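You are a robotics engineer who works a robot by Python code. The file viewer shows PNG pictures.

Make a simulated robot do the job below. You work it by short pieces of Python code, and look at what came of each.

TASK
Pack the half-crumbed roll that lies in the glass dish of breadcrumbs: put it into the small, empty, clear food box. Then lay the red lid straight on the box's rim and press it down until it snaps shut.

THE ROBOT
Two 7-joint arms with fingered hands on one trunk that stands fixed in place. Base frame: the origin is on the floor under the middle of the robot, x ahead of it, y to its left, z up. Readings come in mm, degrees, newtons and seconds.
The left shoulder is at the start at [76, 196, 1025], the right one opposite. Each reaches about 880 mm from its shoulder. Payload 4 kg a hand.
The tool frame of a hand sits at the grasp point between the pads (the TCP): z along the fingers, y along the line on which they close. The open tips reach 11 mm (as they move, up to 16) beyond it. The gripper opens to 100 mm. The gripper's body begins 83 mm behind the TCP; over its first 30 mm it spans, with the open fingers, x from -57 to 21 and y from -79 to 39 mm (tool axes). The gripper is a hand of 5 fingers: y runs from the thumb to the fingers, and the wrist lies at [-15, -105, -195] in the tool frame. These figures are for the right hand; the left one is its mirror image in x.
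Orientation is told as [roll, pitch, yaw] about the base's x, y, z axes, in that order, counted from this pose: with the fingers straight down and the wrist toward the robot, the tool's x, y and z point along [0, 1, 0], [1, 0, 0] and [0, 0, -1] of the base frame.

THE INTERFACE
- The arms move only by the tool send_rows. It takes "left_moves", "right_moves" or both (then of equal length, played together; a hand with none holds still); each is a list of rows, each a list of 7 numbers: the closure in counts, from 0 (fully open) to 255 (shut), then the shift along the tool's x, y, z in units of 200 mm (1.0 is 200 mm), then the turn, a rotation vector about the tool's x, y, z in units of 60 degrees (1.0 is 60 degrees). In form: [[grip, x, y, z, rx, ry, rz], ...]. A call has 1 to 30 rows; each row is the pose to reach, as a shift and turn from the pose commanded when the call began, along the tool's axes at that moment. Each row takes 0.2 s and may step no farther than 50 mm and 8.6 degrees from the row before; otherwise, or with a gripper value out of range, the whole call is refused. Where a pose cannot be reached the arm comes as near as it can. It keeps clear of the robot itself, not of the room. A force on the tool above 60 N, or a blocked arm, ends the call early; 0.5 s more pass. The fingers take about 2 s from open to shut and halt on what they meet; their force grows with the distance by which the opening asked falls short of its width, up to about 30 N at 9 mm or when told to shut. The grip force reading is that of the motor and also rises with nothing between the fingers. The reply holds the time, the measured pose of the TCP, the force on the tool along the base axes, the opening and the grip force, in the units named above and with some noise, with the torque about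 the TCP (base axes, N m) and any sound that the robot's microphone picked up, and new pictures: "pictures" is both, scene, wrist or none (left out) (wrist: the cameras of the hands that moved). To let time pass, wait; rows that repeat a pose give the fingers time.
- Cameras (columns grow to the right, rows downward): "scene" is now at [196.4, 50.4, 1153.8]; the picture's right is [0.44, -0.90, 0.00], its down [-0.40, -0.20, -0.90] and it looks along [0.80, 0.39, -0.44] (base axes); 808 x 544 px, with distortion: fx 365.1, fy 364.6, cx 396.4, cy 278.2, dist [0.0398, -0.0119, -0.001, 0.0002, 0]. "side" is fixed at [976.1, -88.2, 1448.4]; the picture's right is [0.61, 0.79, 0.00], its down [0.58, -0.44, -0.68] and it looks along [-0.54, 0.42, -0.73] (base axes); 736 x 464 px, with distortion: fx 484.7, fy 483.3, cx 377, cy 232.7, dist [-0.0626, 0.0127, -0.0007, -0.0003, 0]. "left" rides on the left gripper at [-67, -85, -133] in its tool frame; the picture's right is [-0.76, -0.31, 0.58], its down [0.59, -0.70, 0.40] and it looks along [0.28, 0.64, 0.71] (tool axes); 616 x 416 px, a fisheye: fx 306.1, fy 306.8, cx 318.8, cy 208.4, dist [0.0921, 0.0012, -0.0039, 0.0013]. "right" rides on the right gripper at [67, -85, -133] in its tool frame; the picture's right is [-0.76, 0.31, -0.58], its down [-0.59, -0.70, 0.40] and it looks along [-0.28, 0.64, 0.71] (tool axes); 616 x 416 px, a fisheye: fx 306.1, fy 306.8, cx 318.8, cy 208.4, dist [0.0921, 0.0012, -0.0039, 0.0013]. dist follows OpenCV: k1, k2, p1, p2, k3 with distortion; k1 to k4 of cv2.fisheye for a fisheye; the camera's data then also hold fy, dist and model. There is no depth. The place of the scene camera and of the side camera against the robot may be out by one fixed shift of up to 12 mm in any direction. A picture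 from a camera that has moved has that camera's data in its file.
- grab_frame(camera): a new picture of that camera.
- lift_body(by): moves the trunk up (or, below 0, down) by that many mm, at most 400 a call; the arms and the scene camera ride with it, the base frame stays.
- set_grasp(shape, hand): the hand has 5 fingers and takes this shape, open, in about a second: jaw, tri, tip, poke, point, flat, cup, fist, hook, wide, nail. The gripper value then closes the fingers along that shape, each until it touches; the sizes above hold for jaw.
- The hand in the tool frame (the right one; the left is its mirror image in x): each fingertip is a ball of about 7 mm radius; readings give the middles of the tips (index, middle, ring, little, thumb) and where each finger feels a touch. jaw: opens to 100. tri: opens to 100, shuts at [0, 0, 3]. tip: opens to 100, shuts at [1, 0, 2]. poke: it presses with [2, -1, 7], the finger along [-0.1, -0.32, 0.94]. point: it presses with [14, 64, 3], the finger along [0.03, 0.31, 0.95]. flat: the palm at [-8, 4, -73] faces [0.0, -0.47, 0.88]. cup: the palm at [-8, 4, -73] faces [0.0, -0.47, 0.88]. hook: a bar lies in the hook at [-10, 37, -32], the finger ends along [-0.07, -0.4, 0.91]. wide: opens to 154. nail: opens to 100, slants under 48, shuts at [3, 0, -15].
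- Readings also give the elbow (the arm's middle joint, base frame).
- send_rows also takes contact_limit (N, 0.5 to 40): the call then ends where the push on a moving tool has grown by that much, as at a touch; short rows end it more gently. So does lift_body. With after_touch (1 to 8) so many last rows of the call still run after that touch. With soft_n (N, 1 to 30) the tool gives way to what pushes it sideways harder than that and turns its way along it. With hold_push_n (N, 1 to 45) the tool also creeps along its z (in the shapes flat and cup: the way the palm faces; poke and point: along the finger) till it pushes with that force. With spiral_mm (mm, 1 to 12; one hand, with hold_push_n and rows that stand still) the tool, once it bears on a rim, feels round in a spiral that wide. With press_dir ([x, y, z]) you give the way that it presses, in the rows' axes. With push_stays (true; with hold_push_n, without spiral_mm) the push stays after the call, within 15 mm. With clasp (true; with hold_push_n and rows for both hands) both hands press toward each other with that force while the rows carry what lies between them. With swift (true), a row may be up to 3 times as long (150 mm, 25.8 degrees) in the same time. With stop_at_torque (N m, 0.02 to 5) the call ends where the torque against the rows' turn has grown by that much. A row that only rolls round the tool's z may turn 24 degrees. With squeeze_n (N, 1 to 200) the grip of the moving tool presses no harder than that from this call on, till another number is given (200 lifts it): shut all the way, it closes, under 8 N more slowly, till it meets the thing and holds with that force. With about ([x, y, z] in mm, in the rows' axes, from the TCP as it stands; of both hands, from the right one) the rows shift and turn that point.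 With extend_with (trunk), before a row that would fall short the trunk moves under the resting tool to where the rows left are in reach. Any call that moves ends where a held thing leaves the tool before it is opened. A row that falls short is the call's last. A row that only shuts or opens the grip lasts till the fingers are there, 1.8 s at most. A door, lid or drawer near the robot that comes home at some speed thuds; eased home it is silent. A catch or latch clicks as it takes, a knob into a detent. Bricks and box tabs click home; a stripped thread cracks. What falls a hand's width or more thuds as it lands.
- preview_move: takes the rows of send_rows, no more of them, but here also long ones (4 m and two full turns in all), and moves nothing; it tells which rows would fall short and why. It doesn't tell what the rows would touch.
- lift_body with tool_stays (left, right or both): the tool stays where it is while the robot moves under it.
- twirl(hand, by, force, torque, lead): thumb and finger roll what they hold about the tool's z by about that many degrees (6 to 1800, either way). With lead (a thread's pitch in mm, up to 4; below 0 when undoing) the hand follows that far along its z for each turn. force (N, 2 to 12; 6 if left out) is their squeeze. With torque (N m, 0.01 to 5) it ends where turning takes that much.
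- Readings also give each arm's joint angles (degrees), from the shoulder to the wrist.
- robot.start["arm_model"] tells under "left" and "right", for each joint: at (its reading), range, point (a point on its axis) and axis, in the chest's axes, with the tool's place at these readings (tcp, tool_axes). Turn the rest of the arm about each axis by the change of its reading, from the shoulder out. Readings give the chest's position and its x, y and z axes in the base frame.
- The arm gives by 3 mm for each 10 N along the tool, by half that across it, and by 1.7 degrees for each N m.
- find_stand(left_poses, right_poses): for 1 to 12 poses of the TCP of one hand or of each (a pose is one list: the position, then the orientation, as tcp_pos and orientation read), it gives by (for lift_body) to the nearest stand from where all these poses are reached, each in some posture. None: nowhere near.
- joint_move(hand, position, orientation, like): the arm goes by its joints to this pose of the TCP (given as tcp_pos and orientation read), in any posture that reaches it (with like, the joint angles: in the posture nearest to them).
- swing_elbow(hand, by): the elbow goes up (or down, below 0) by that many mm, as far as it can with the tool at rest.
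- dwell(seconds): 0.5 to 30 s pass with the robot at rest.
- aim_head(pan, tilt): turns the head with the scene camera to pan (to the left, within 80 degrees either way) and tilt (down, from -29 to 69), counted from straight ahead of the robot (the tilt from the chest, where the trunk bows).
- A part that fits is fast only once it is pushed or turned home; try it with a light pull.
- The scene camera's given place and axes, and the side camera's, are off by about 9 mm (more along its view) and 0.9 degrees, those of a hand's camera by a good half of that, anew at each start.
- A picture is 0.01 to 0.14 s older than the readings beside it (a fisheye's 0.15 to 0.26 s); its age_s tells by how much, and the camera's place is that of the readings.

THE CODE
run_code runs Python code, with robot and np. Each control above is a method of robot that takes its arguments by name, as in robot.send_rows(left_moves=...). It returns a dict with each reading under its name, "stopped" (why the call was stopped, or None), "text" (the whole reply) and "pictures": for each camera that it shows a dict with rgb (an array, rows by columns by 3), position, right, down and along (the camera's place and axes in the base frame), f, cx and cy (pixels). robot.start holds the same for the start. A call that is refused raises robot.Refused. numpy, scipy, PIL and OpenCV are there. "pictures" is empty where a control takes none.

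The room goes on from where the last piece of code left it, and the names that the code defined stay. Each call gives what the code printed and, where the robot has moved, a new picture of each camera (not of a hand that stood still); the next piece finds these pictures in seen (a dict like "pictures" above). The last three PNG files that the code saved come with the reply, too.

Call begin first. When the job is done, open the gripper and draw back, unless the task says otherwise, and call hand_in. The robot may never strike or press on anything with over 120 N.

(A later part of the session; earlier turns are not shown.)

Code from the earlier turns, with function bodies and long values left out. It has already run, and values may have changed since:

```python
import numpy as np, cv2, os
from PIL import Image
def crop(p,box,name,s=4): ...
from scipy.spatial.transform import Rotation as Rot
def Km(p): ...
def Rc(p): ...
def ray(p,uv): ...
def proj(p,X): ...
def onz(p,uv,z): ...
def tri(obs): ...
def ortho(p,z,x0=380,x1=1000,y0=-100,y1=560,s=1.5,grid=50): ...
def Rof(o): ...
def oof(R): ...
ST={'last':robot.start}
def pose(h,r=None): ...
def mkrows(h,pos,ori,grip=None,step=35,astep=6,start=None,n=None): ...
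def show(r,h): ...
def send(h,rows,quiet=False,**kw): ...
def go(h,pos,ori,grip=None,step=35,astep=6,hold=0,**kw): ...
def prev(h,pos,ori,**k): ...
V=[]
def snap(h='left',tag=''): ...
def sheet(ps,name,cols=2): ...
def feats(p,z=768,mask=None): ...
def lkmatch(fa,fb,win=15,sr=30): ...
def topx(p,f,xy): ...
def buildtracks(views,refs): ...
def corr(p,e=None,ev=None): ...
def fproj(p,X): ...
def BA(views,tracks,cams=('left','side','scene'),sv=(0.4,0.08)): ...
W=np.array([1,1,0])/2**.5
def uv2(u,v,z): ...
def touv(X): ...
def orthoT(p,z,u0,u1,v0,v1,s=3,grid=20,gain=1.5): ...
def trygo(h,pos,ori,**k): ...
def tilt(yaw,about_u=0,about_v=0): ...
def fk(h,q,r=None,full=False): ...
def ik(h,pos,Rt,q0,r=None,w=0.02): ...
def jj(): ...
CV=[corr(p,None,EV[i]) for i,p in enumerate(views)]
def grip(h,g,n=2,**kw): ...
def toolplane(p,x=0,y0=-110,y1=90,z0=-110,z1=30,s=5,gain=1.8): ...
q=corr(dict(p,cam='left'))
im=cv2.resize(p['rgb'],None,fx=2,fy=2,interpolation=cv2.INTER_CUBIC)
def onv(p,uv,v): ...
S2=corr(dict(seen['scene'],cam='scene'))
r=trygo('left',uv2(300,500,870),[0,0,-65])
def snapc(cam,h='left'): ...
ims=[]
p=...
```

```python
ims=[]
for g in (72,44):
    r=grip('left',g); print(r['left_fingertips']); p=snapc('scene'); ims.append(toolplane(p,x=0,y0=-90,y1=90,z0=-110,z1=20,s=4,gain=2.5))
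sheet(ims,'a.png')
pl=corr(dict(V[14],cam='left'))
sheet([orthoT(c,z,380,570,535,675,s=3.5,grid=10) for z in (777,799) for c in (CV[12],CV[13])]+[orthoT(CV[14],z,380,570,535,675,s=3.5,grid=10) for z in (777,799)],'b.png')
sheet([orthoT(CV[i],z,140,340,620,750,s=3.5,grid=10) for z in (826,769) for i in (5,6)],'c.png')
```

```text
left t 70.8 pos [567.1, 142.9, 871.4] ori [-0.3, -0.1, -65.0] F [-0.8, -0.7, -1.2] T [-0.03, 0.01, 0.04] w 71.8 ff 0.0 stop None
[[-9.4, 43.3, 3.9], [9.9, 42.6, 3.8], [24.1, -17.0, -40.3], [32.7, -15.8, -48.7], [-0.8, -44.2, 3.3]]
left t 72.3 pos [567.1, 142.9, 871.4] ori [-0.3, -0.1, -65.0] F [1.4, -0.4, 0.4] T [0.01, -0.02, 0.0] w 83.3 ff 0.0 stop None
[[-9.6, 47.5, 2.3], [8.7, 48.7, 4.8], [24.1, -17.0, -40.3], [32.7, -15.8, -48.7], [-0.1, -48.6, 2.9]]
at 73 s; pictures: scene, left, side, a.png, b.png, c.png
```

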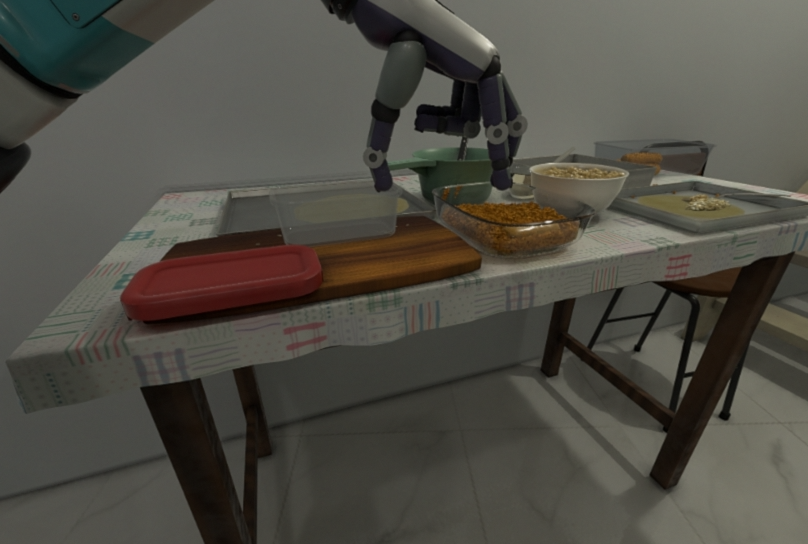

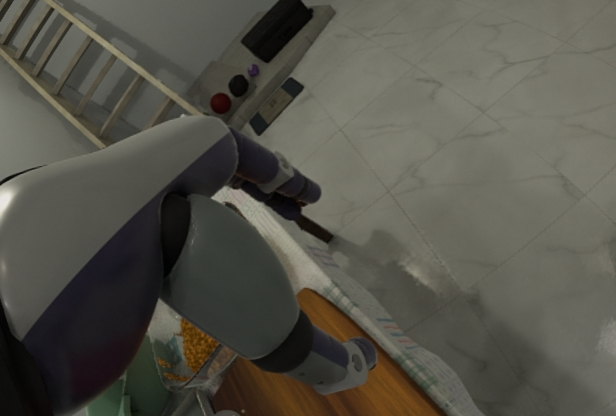

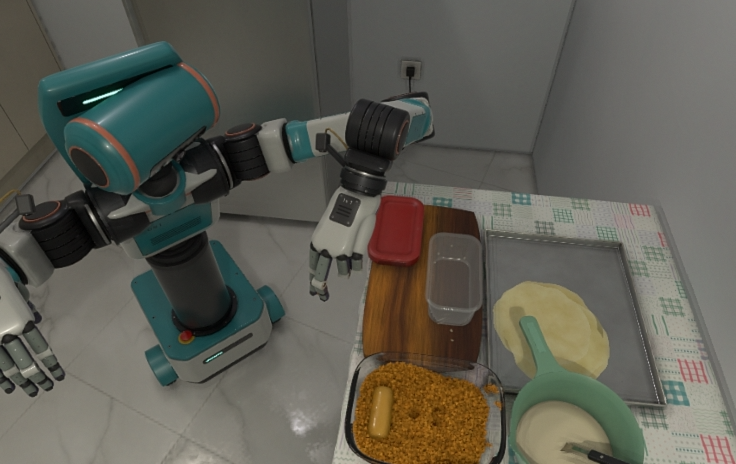

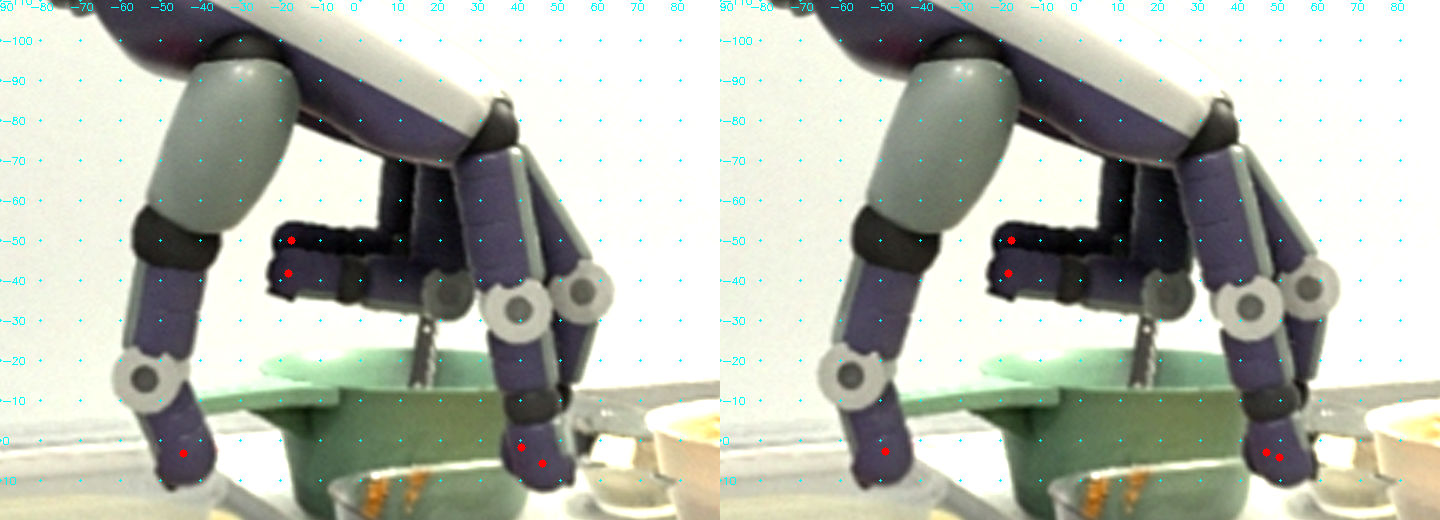

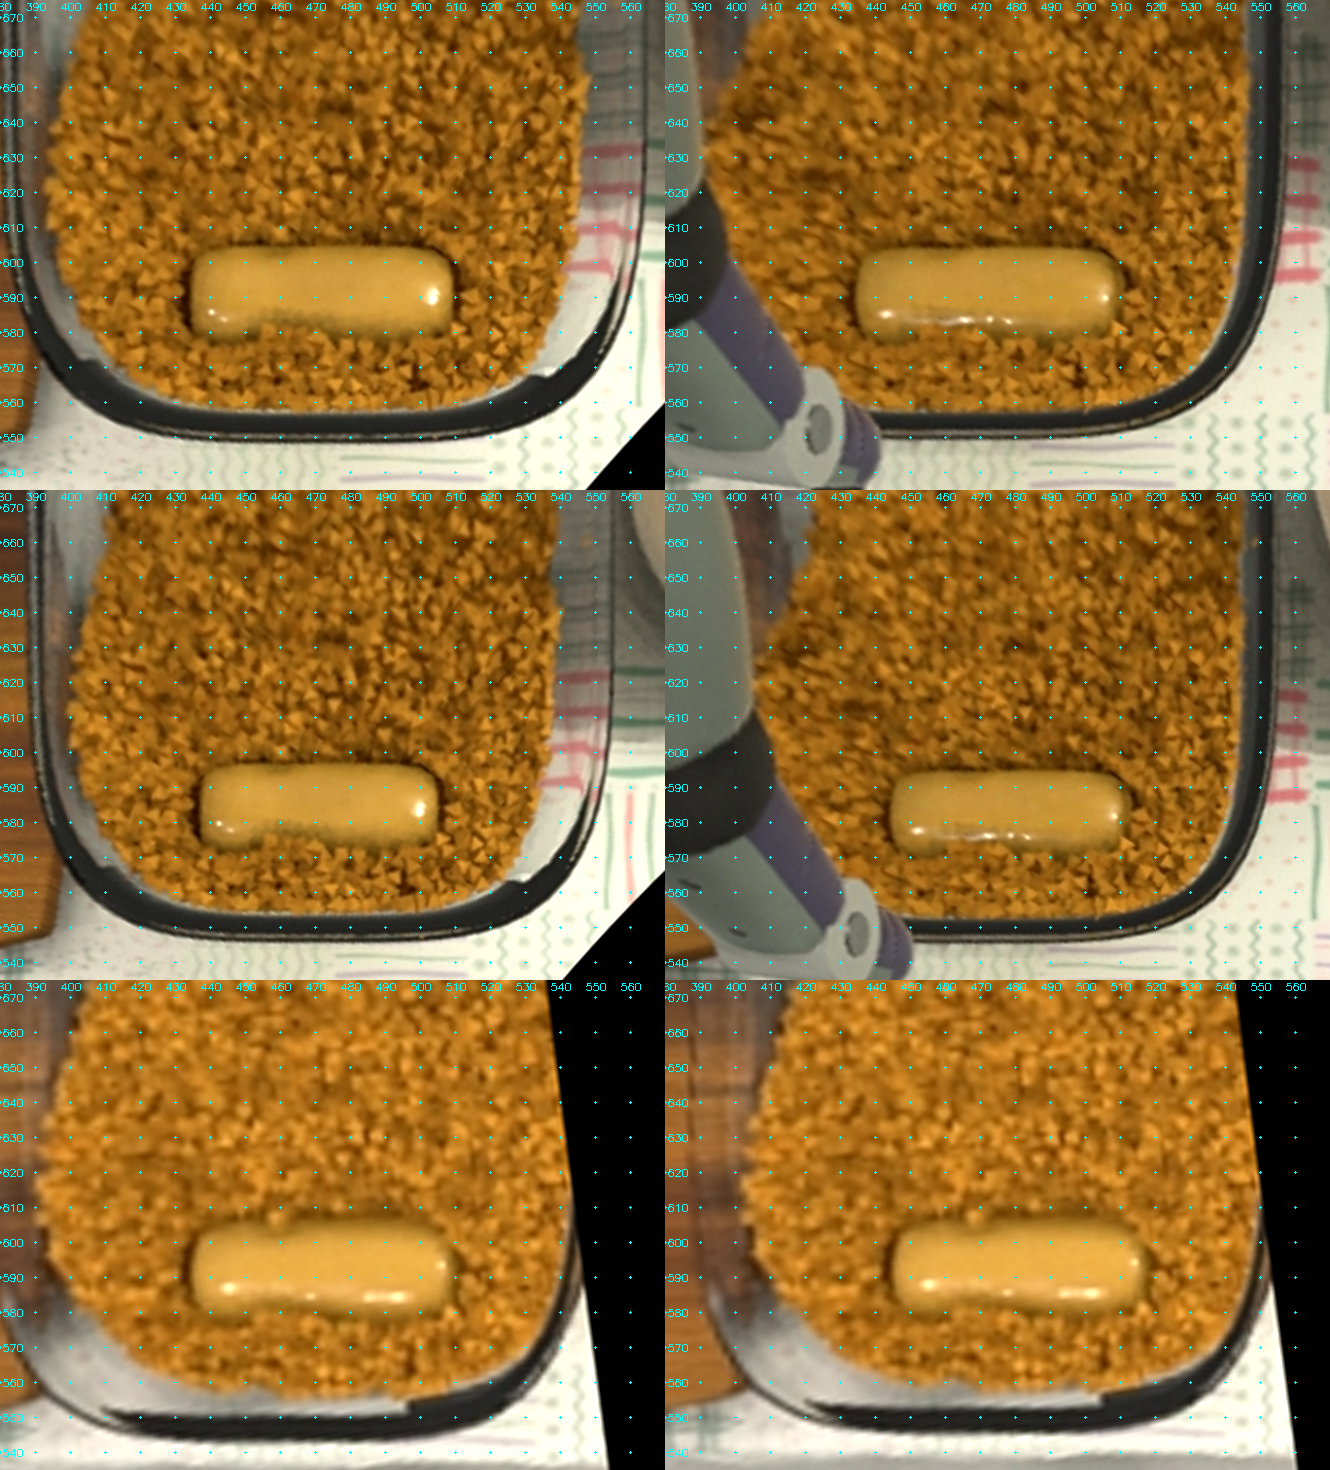

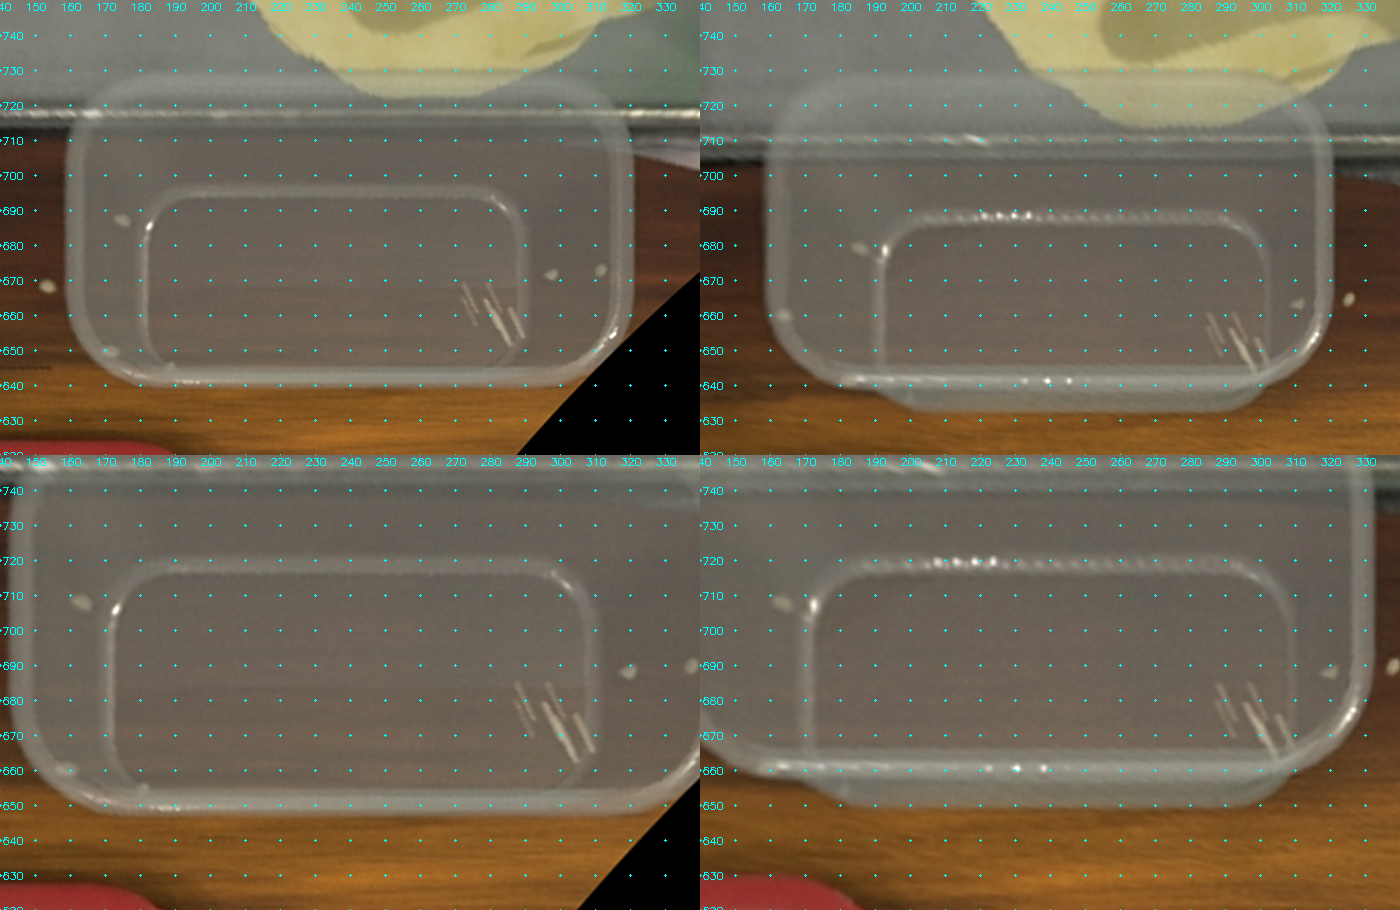

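```python
def fine(h,pos,ori,tol=0.6,n=3,**kw):
    for i in range(n):
        p,R=pose(h); Rt=Rof(ori) if np.ndim(ori)==1 else ori
        if np.linalg.norm(p-pos)<tol and Rot.from_matrix(R.T@Rt).magnitude()<np.radians(0.25): break
        go(h,pos,ori,hold=1,quiet=True,**kw)
    r=ST['last']; print('  at uvz',touv(r[h+'_tcp_pos']),r[h+'_orientation'],'F',r[h+'_force'],'w',r[h+'_gripper_width'],r['stopped'])
trygo('left',uv2(472,592.5,880),[0,0,-45],grip=30); jj()
go('left',uv2(472,592.5,825),[0,0,-45],step=20); fine('left',uv2(472,592.5,825),[0,0,-45]); jj()
p=snapc('left'); PR1=p
sheet([orthoT(p,777,400,560,540,640,s=5,grid=10)],'a.png',1)
print(ST['last']['left_fingertips'])
```

```text
left t 75.1 pos [752.6, 84.4, 879.4] ori [0.2, 0.0, -45.2] F [0.4, -0.5, -0.5] T [0.01, 0.02, 0.04] w 88.8 ff 0.0 stop None
   q [137.8, 26.8, -82.2, 61.9, 103.6, -77.6, -6.2] elbow [445.9, 323.6, 941.0] chest [131.5, 0.8, 826.2]
left t 76.3 pos [751.3, 86.2, 824.4] ori [-0.2, 0.2, -45.1] F [-0.4, -0.4, 0.0] T [-0.03, 0.01, 0.02] w 88.8 ff 0.0 stop None
  at uvz [472.2 591.7 824.5] [-0.4, -0.2, -45.1] F [-0.3, 1.1, 0.4] w 88.8 None
   q [133.0, 30.7, -83.2, 69.8, 101.4, -72.2, -3.4] elbow [445.2, 343.1, 910.3] chest [131.8, 0.8, 825.9]
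[[-8.7, 51.6, 1.1], [9.1, 51.1, 3.3], [24.1, -17.0, -40.3], [32.7, -15.8, -48.7], [1.9, -52.3, 2.6]]
at 79 s; pictures: scene, left, side, a.png
```

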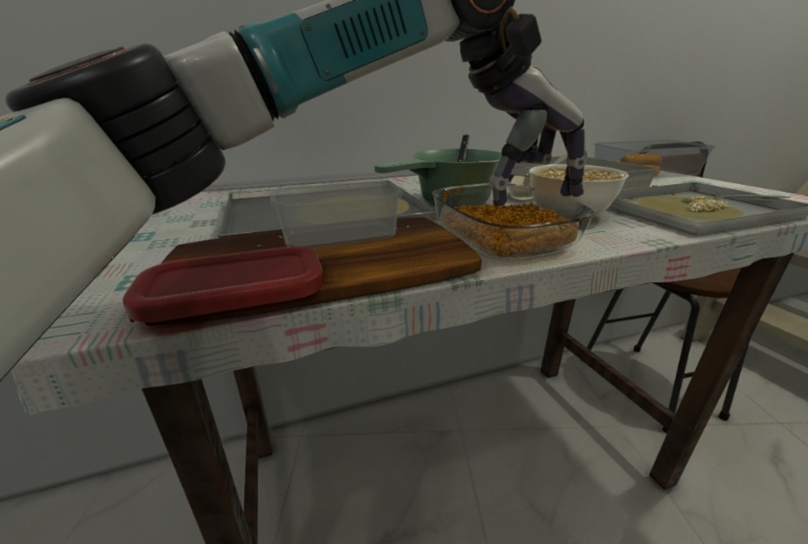

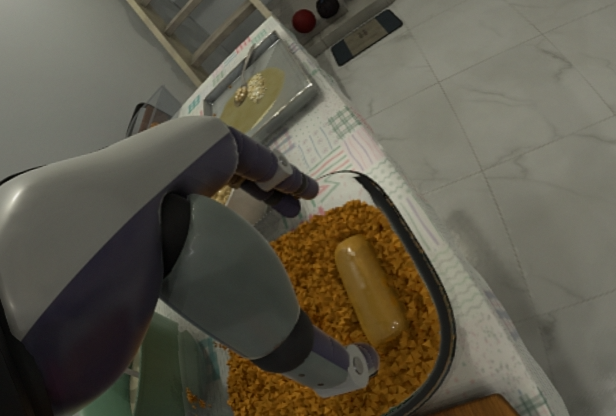

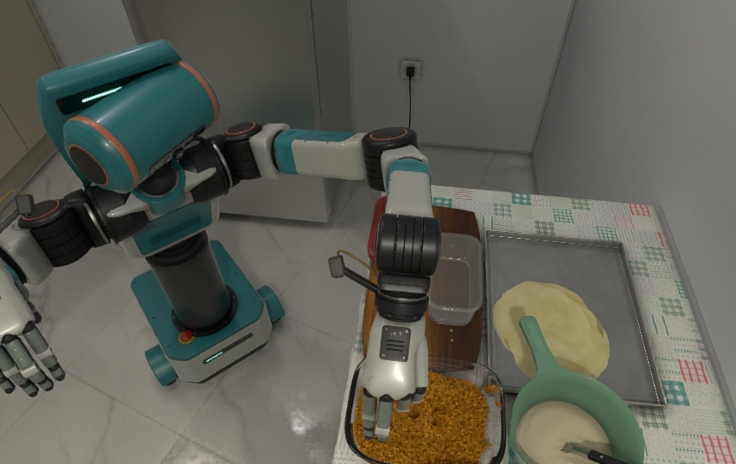

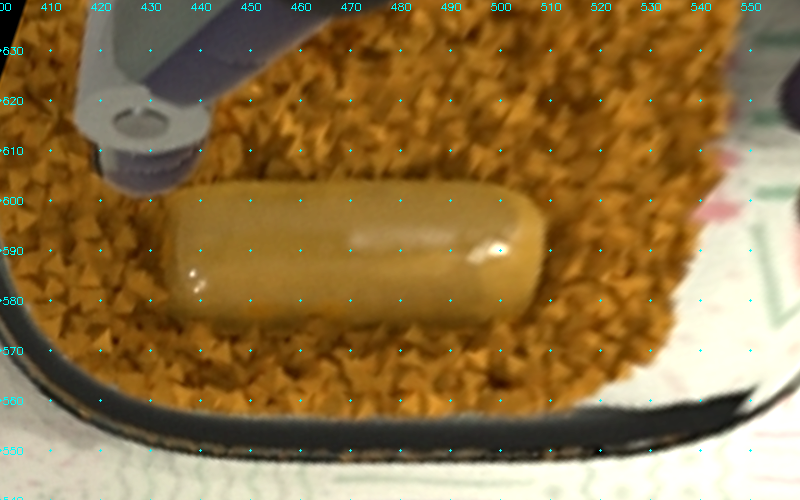

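```python
go('left',uv2(472,660,830),[0,0,-45],step=20); PR2=snapc('left'); PD=snapc('side')
go('left',uv2(460,540,835),[0,0,-45],step=20); PR3=snapc('left')
sheet([orthoT(p,775,410,540,550,630,s=5,grid=10) for p in (PR1,PR2,PR3,PD)],'a.png',2)
for p in (PR1,PR2,PR3,PD): print(touv(p['position']))
```

```text
left t 80.6 pos [800.9, 131.9, 829.5] ori [-0.1, -0.3, -45.2] F [-0.1, 0.2, 0.2] T [-0.03, 0.03, 0.01] w 88.8 ff 0.1 stop None
left t 84.1 pos [706.9, 55.3, 834.5] ori [0.0, -0.3, -45.2] F [-0.1, 0.8, 0.5] T [0.01, -0.01, 0.0] w 88.8 ff 0.0 stop None
[392.  530.2 949.6]
[392.  596.9 953.4]
[380.1 476.5 958.4]
[ 749.1  617.7 1450.7]
at 85 s; pictures: scene, left, side, a.png
```

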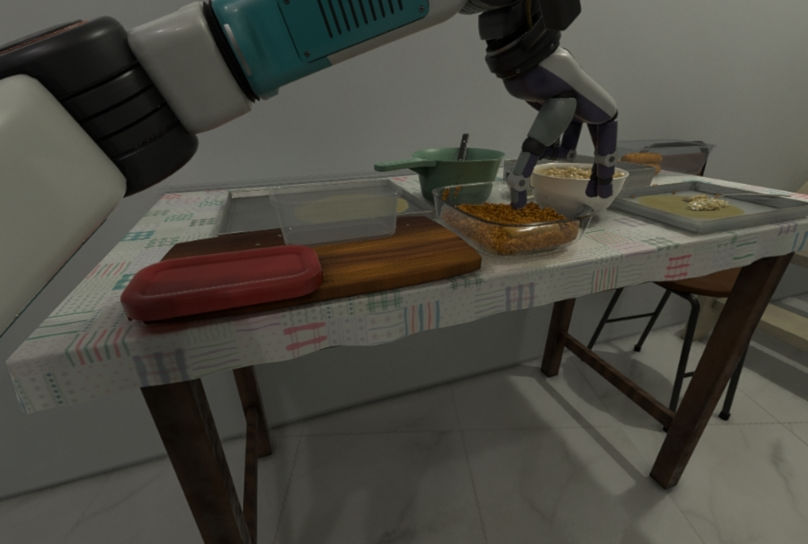

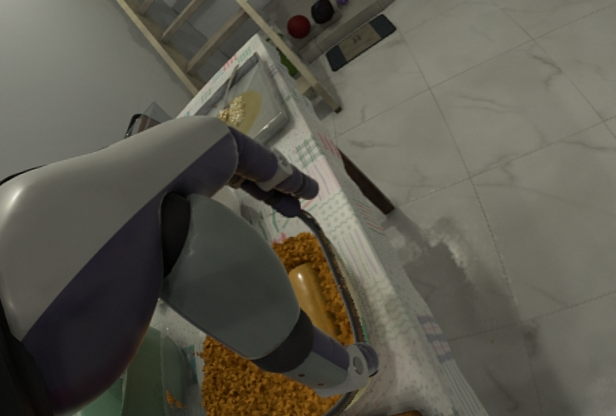

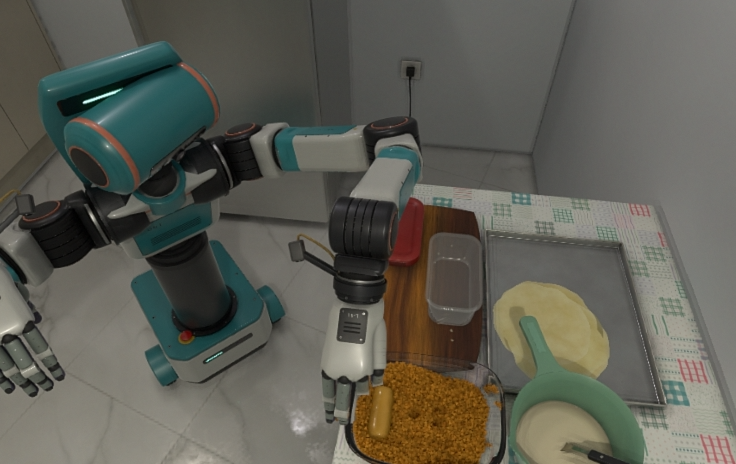

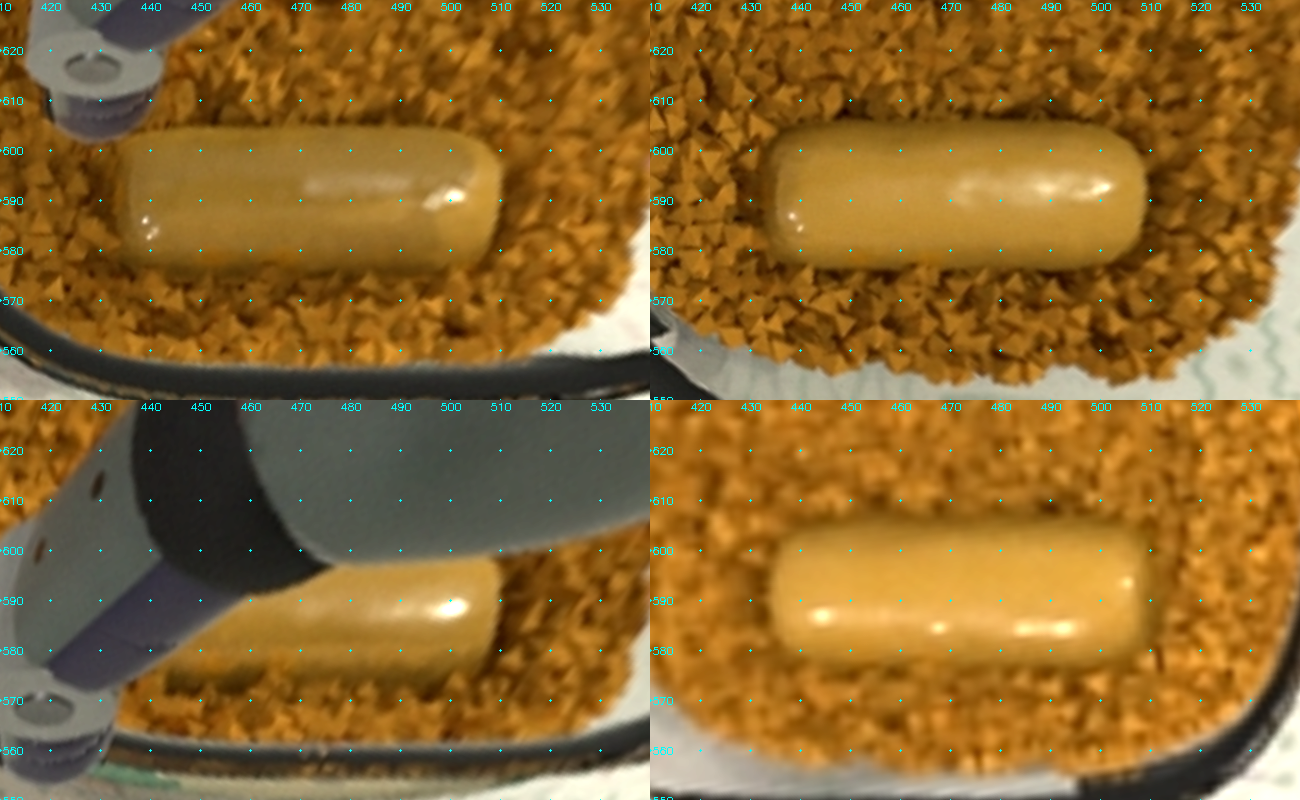

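```python
O=[0,0,-45]
go('left',uv2(471.5,591,825),O,step=20); fine('left',uv2(471.5,591,812),O)
r=go('left',uv2(471.5,591,776.5),O,step=5,contact_limit=3); fine('left',uv2(471.5,591,776.5),O,contact_limit=3) if not r['stopped'] else None; jj()
p=snapc('left'); Image.fromarray(cv2.resize(p['rgb'],None,fx=2,fy=2,interpolation=cv2.INTER_CUBIC)).save('a.png')
```

```text
left t 86.1 pos [752.0, 83.9, 826.2] ori [0.0, -0.2, -44.5] F [-0.5, -1.0, -0.1] T [0.04, 0.0, 0.01] w 88.8 ff 0.1 stop None
  at uvz [472.  591.1 812.4] [0.0, -0.1, -45.1] F [0.1, -0.5, 0.2] w 88.8 None
left t 90.0 pos [750.8, 85.2, 775.9] ori [-0.1, -0.3, -45.1] F [-0.8, -0.1, 0.4] T [-0.02, 0.04, -0.02] w 88.8 ff 0.0 stop None
  at uvz [471.1 591.3 777.2] [0.1, 0.2, -45.1] F [-0.7, 0.2, 0.7] w 88.8 None
   q [128.6, 33.0, -85.0, 74.8, 98.6, -67.6, -2.0] elbow [446.4, 357.4, 891.1] chest [130.9, 0.2, 829.7]
at 95 s; pictures: scene, left, side, a.png
```

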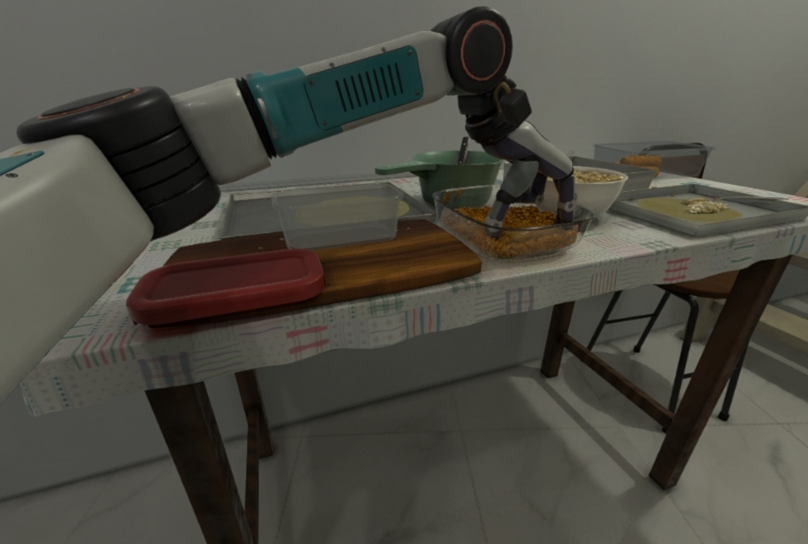

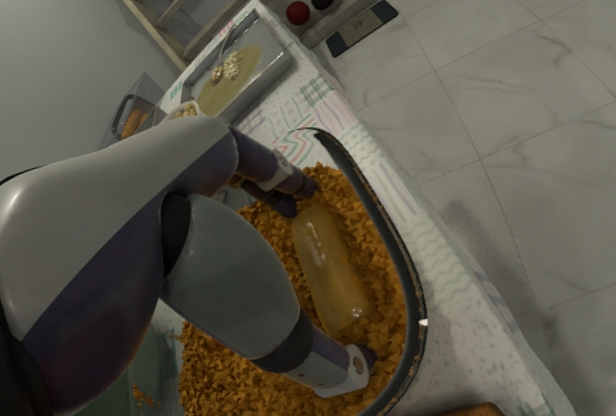

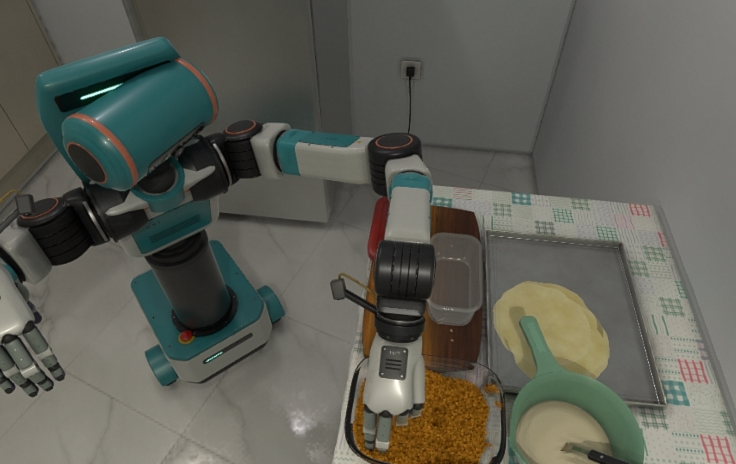

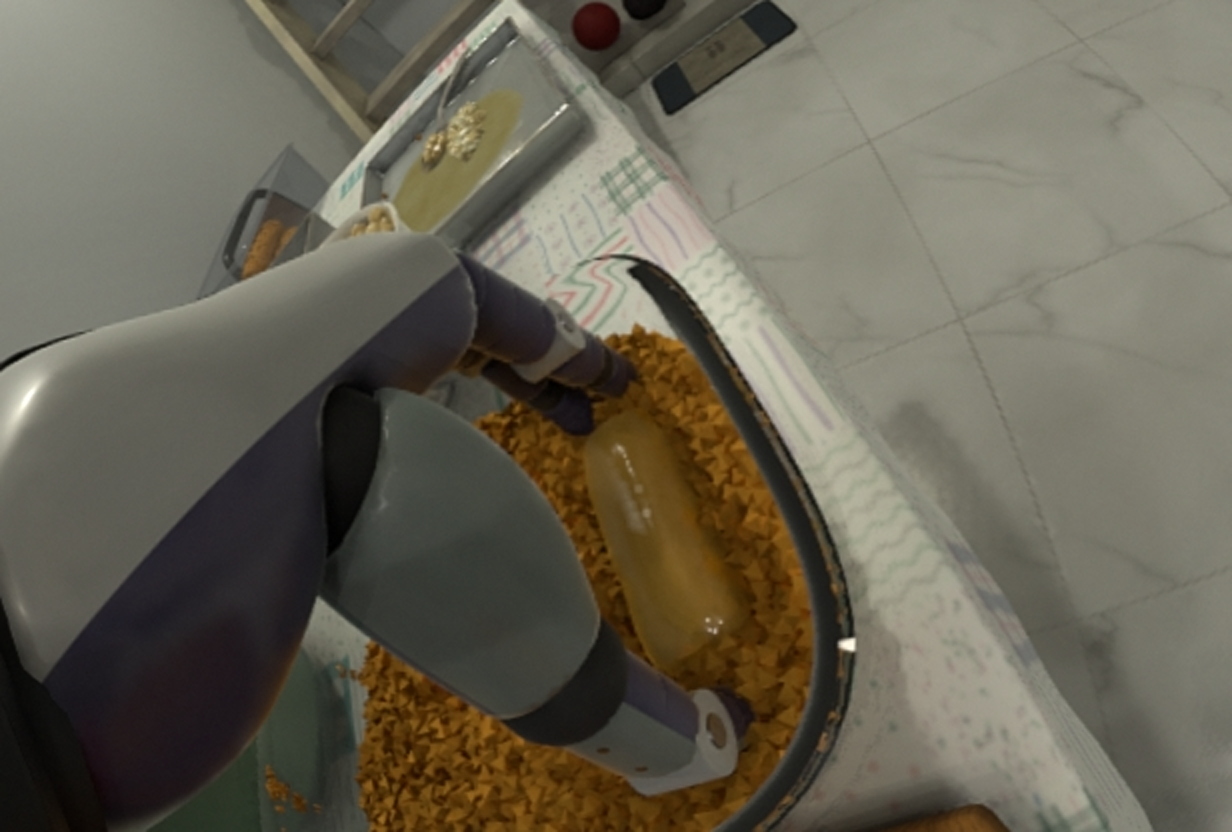

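```python
send('left',[[30,0,0,1.5/200,0,0,0]]*2)
r=send('left',[[255,0,0,0,0,0,0]]*3,squeeze_n=5); print(r['text'])
p=snapc('left'); Image.fromarray(cv2.resize(p['rgb'],None,fx=2,fy=2,interpolation=cv2.INTER_CUBIC)).save('a.png')
```

```text
left t 99.4 pos [752.4, 86.5, 775.0] ori [0.1, 0.2, -45.1] F [0.2, 0.6, 0.1] T [-0.01, 0.0, -0.03] w 88.8 ff 0.0 stop None
left t 101.7 pos [752.4, 86.4, 775.2] ori [0.1, 0.2, -45.1] F [1.0, -0.3, 0.9] T [0.05, 0.01, -0.01] w 57.8 ff 0.0 stop None
clock: 101.7
left_tcp_pos: [752.4, 86.4, 775.2]
left_orientation: [0.1, 0.2, -45.1]
left_force: [1.0, -0.3, 0.9]
left_mean force: [0.07, -0.3, 0.36]
left_ft_torque: [0.05, 0.01, -0.01]
left_gripper_width: 57.8
left_finger_force: 0.0
left_shape: tri
left_fingertips: [[-8.9, 35.1, 4.0], [8.9, 33.6, 4.4], [24.1, -17.0, -40.3], [32.7, -15.8, -48.7], [0.8, -39.2, 2.6]]
left_joint angles: [128.5, 32.9, -85.0, 74.8, 98.4, -67.5, -2.0]
left_elbow: [445.9, 356.1, 888.2]
right_tcp_pos: [447.3, -251.8, 883.1]
right_orientation: [0.0, -0.1, 0.1]
right_force: [-0.4, -0.2, 0.3]
right_mean force: [0.11, -0.02, -0.17]
right_ft_torque: [-0.01, -0.01, 0.0]
right_gripper_width: 100.1
right_finger_force: 0.1
right_shape: jaw
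right_fingertips: [[5.7, 54.6, 0.0], [-10.9, 57.4, 3.8], [-27.6, 56.9, -0.4], [-43.4, 52.7, -20.5], [0.3, -58.3, 3.2]]
right_joint angles: [128.0, 67.5, -43.0, 131.3, -81.1, 113.9, -118.2]
right_elbow: [292.3, -505.3, 872.0]
left joints allow a turn about the tool's z of: [60.0, -140.0]
trunk travel left (down, up): [-24.0, 723.0]
chest position: [131.0, 0.2, 829.7]
chest axes: [[0.8999, 0.0, -0.4361], [0.0001, 1.0, 0.0001], [0.4361, -0.0001, 0.8999]]
head pan, tilt: [26.1, 26.3]
at 103 s; pictures: scene, left, side, a.png
```

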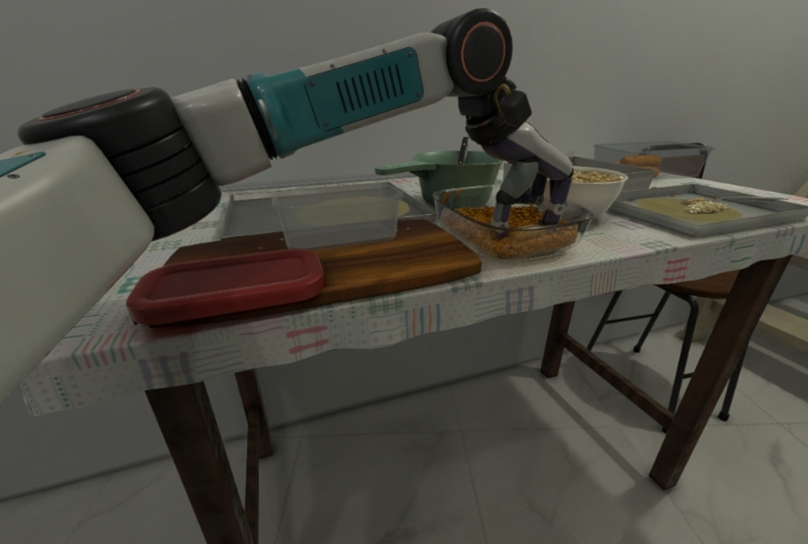

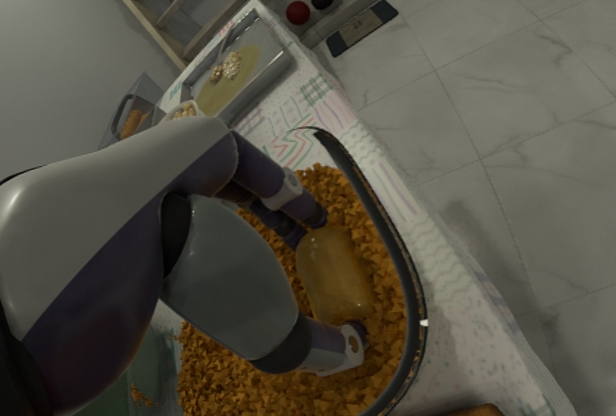

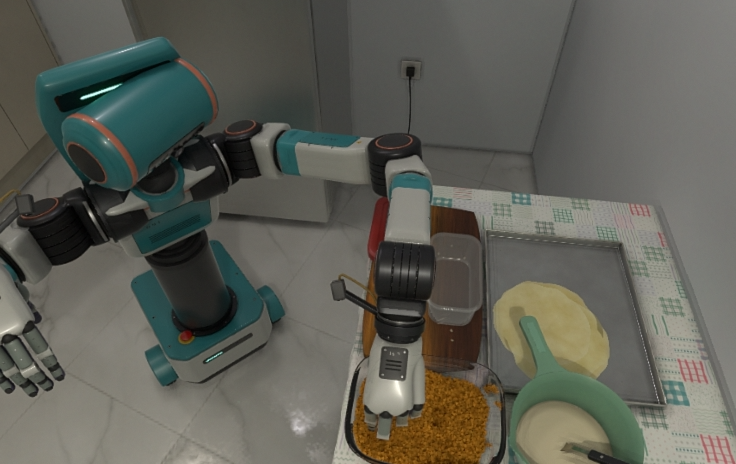

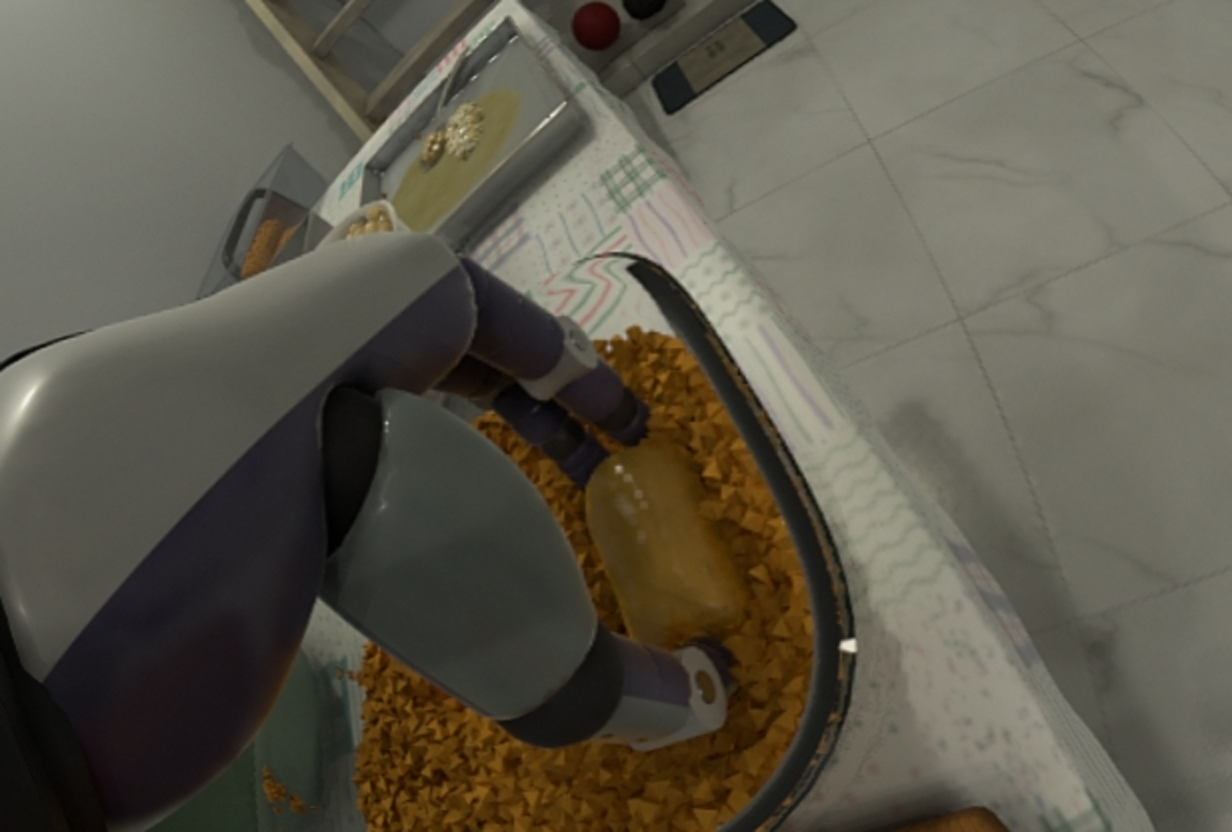

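```python
print(ST['last']['left_gripper_width'],ST['last']['left_finger_force'])
r=send('left',[[86,0,0,0,0,0,0]]*2); print(r['text'])
p=snapc('left'); print(ST['last']['left_gripper_width'],ST['last']['left_finger_force']); Image.fromarray(cv2.resize(p['rgb'],None,fx=2,fy=2,interpolation=cv2.INTER_CUBIC)).save('a.png')
```

```text
49.0 0.2
left t 108.9 pos [752.3, 86.4, 775.0] ori [0.1, 0.2, -45.1] F [-0.7, -0.8, 0.3] T [-0.01, 0.01, 0.02] w 66.6 ff 0.0 stop None
clock: 108.9
left_tcp_pos: [752.3, 86.4, 775.0]
left_orientation: [0.1, 0.2, -45.1]
left_force: [-0.7, -0.8, 0.3]
left_mean force: [0.21, -0.05, 0.78]
left_ft_torque: [-0.01, 0.01, 0.02]
left_gripper_width: 66.6
left_finger_force: 0.0
left_shape: tri
left_fingertips: [[-9.2, 40.0, 4.2], [8.9, 40.9, 3.2], [23.1, -16.9, -40.2], [32.7, -15.8, -48.7], [-0.8, -40.3, 2.0]]
left_joint angles: [128.5, 33.0, -85.0, 74.9, 98.4, -67.5, -2.0]
left_elbow: [448.9, 358.3, 887.6]
right_tcp_pos: [447.3, -251.8, 883.2]
right_orientation: [0.0, -0.1, 0.1]
right_force: [0.2, -0.5, 0.0]
right_mean force: [-0.23, 0.06, 0.19]
right_ft_torque: [0.0, -0.01, 0.0]
right_gripper_width: 100.1
right_finger_force: 0.1
right_shape: jaw
right_fingertips: [[5.7, 54.6, 0.0], [-10.9, 57.4, 3.8], [-27.6, 56.9, -0.4], [-43.4, 52.7, -20.5], [0.3, -58.3, 3.2]]
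right_joint angles: [128.0, 67.5, -43.0, 131.3, -81.1, 113.9, -118.2]
right_elbow: [292.3, -505.3, 872.0]
left joints allow a turn about the tool's z of: [60.0, -140.0]
trunk travel left (down, up): [-24.0, 723.0]
chest position: [131.0, 0.2, 829.6]
chest axes: [[0.8999, 0.0, -0.4361], [0.0001, 1.0, 0.0001], [0.4361, -0.0001, 0.8999]]
head pan, tilt: [26.1, 26.3]
66.6 0.0
at 111 s; pictures: scene, left, side, a.png
```

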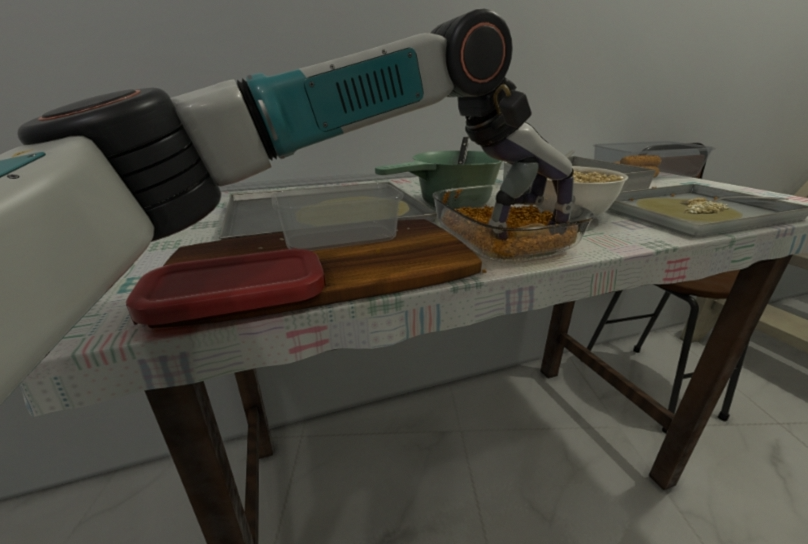

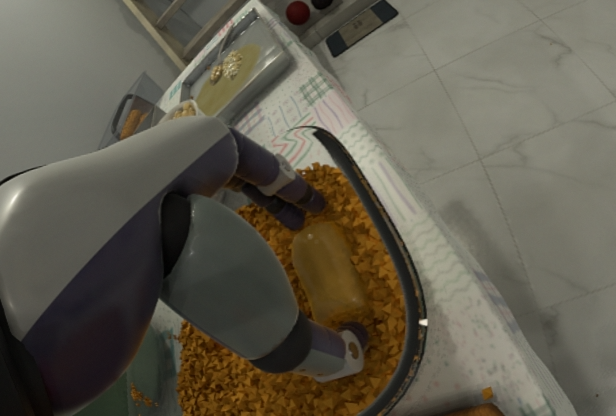

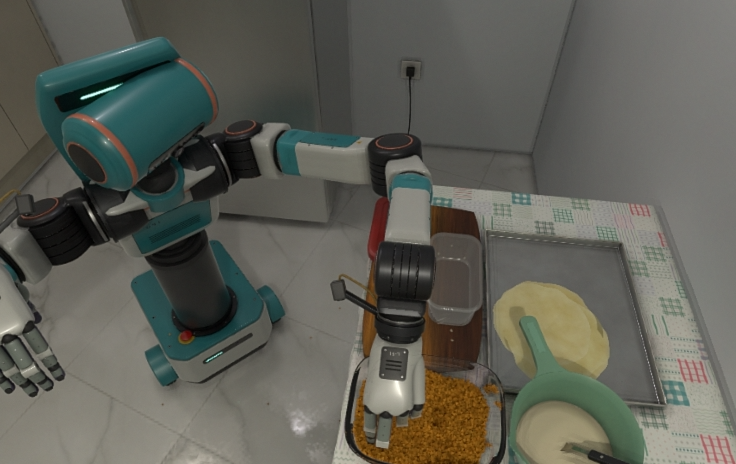

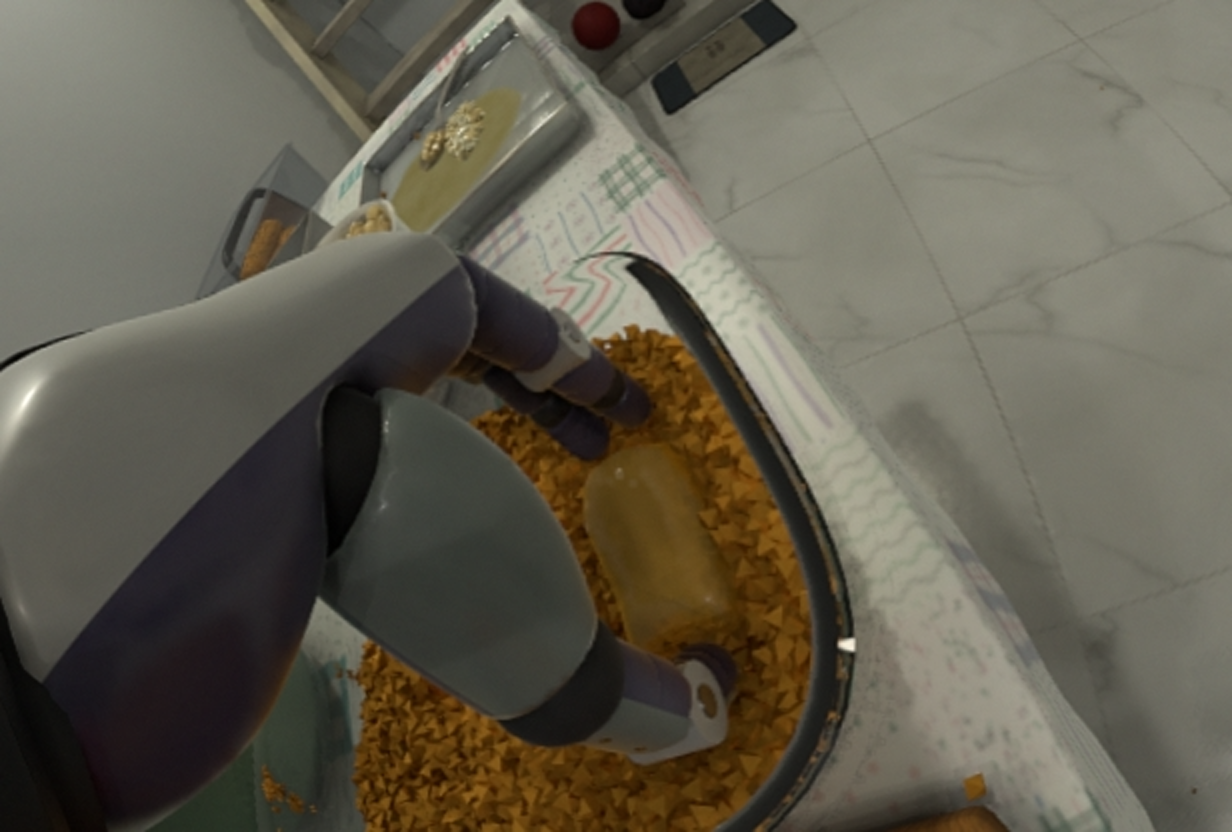

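```python
go('left',uv2(471.5,591,825),O,step=4); 
PR4=snapc('left')
go('left',uv2(472,655,835),O,step=20); PR5=snapc('left'); 
go('left',uv2(380,655,880),O,step=20); PD2=snapc('side'); PR6=snapc('left')
sheet([orthoT(p,775,410,540,550,630,s=5,grid=10) for p in (PR4,PR5,PR6,PD2)],'a.png',2)
```

```text
left t 117.7 pos [750.8, 82.1, 825.9] ori [-0.1, -0.1, -45.1] F [-0.2, 0.4, 0.1] T [-0.02, 0.02, 0.02] w 66.6 ff 0.0 stop None
left t 119.6 pos [797.4, 131.7, 835.6] ori [-0.1, -0.2, -45.2] F [0.7, 0.1, 0.6] T [0.0, 0.03, -0.01] w 66.6 ff 0.2 stop None
left t 121.8 pos [730.6, 191.9, 880.1] ori [0.0, 0.1, -44.6] F [-0.1, -0.4, -0.3] T [0.03, 0.01, -0.01] w 66.6 ff 0.0 stop None
at 123 s; pictures: scene, left, side, a.png
```

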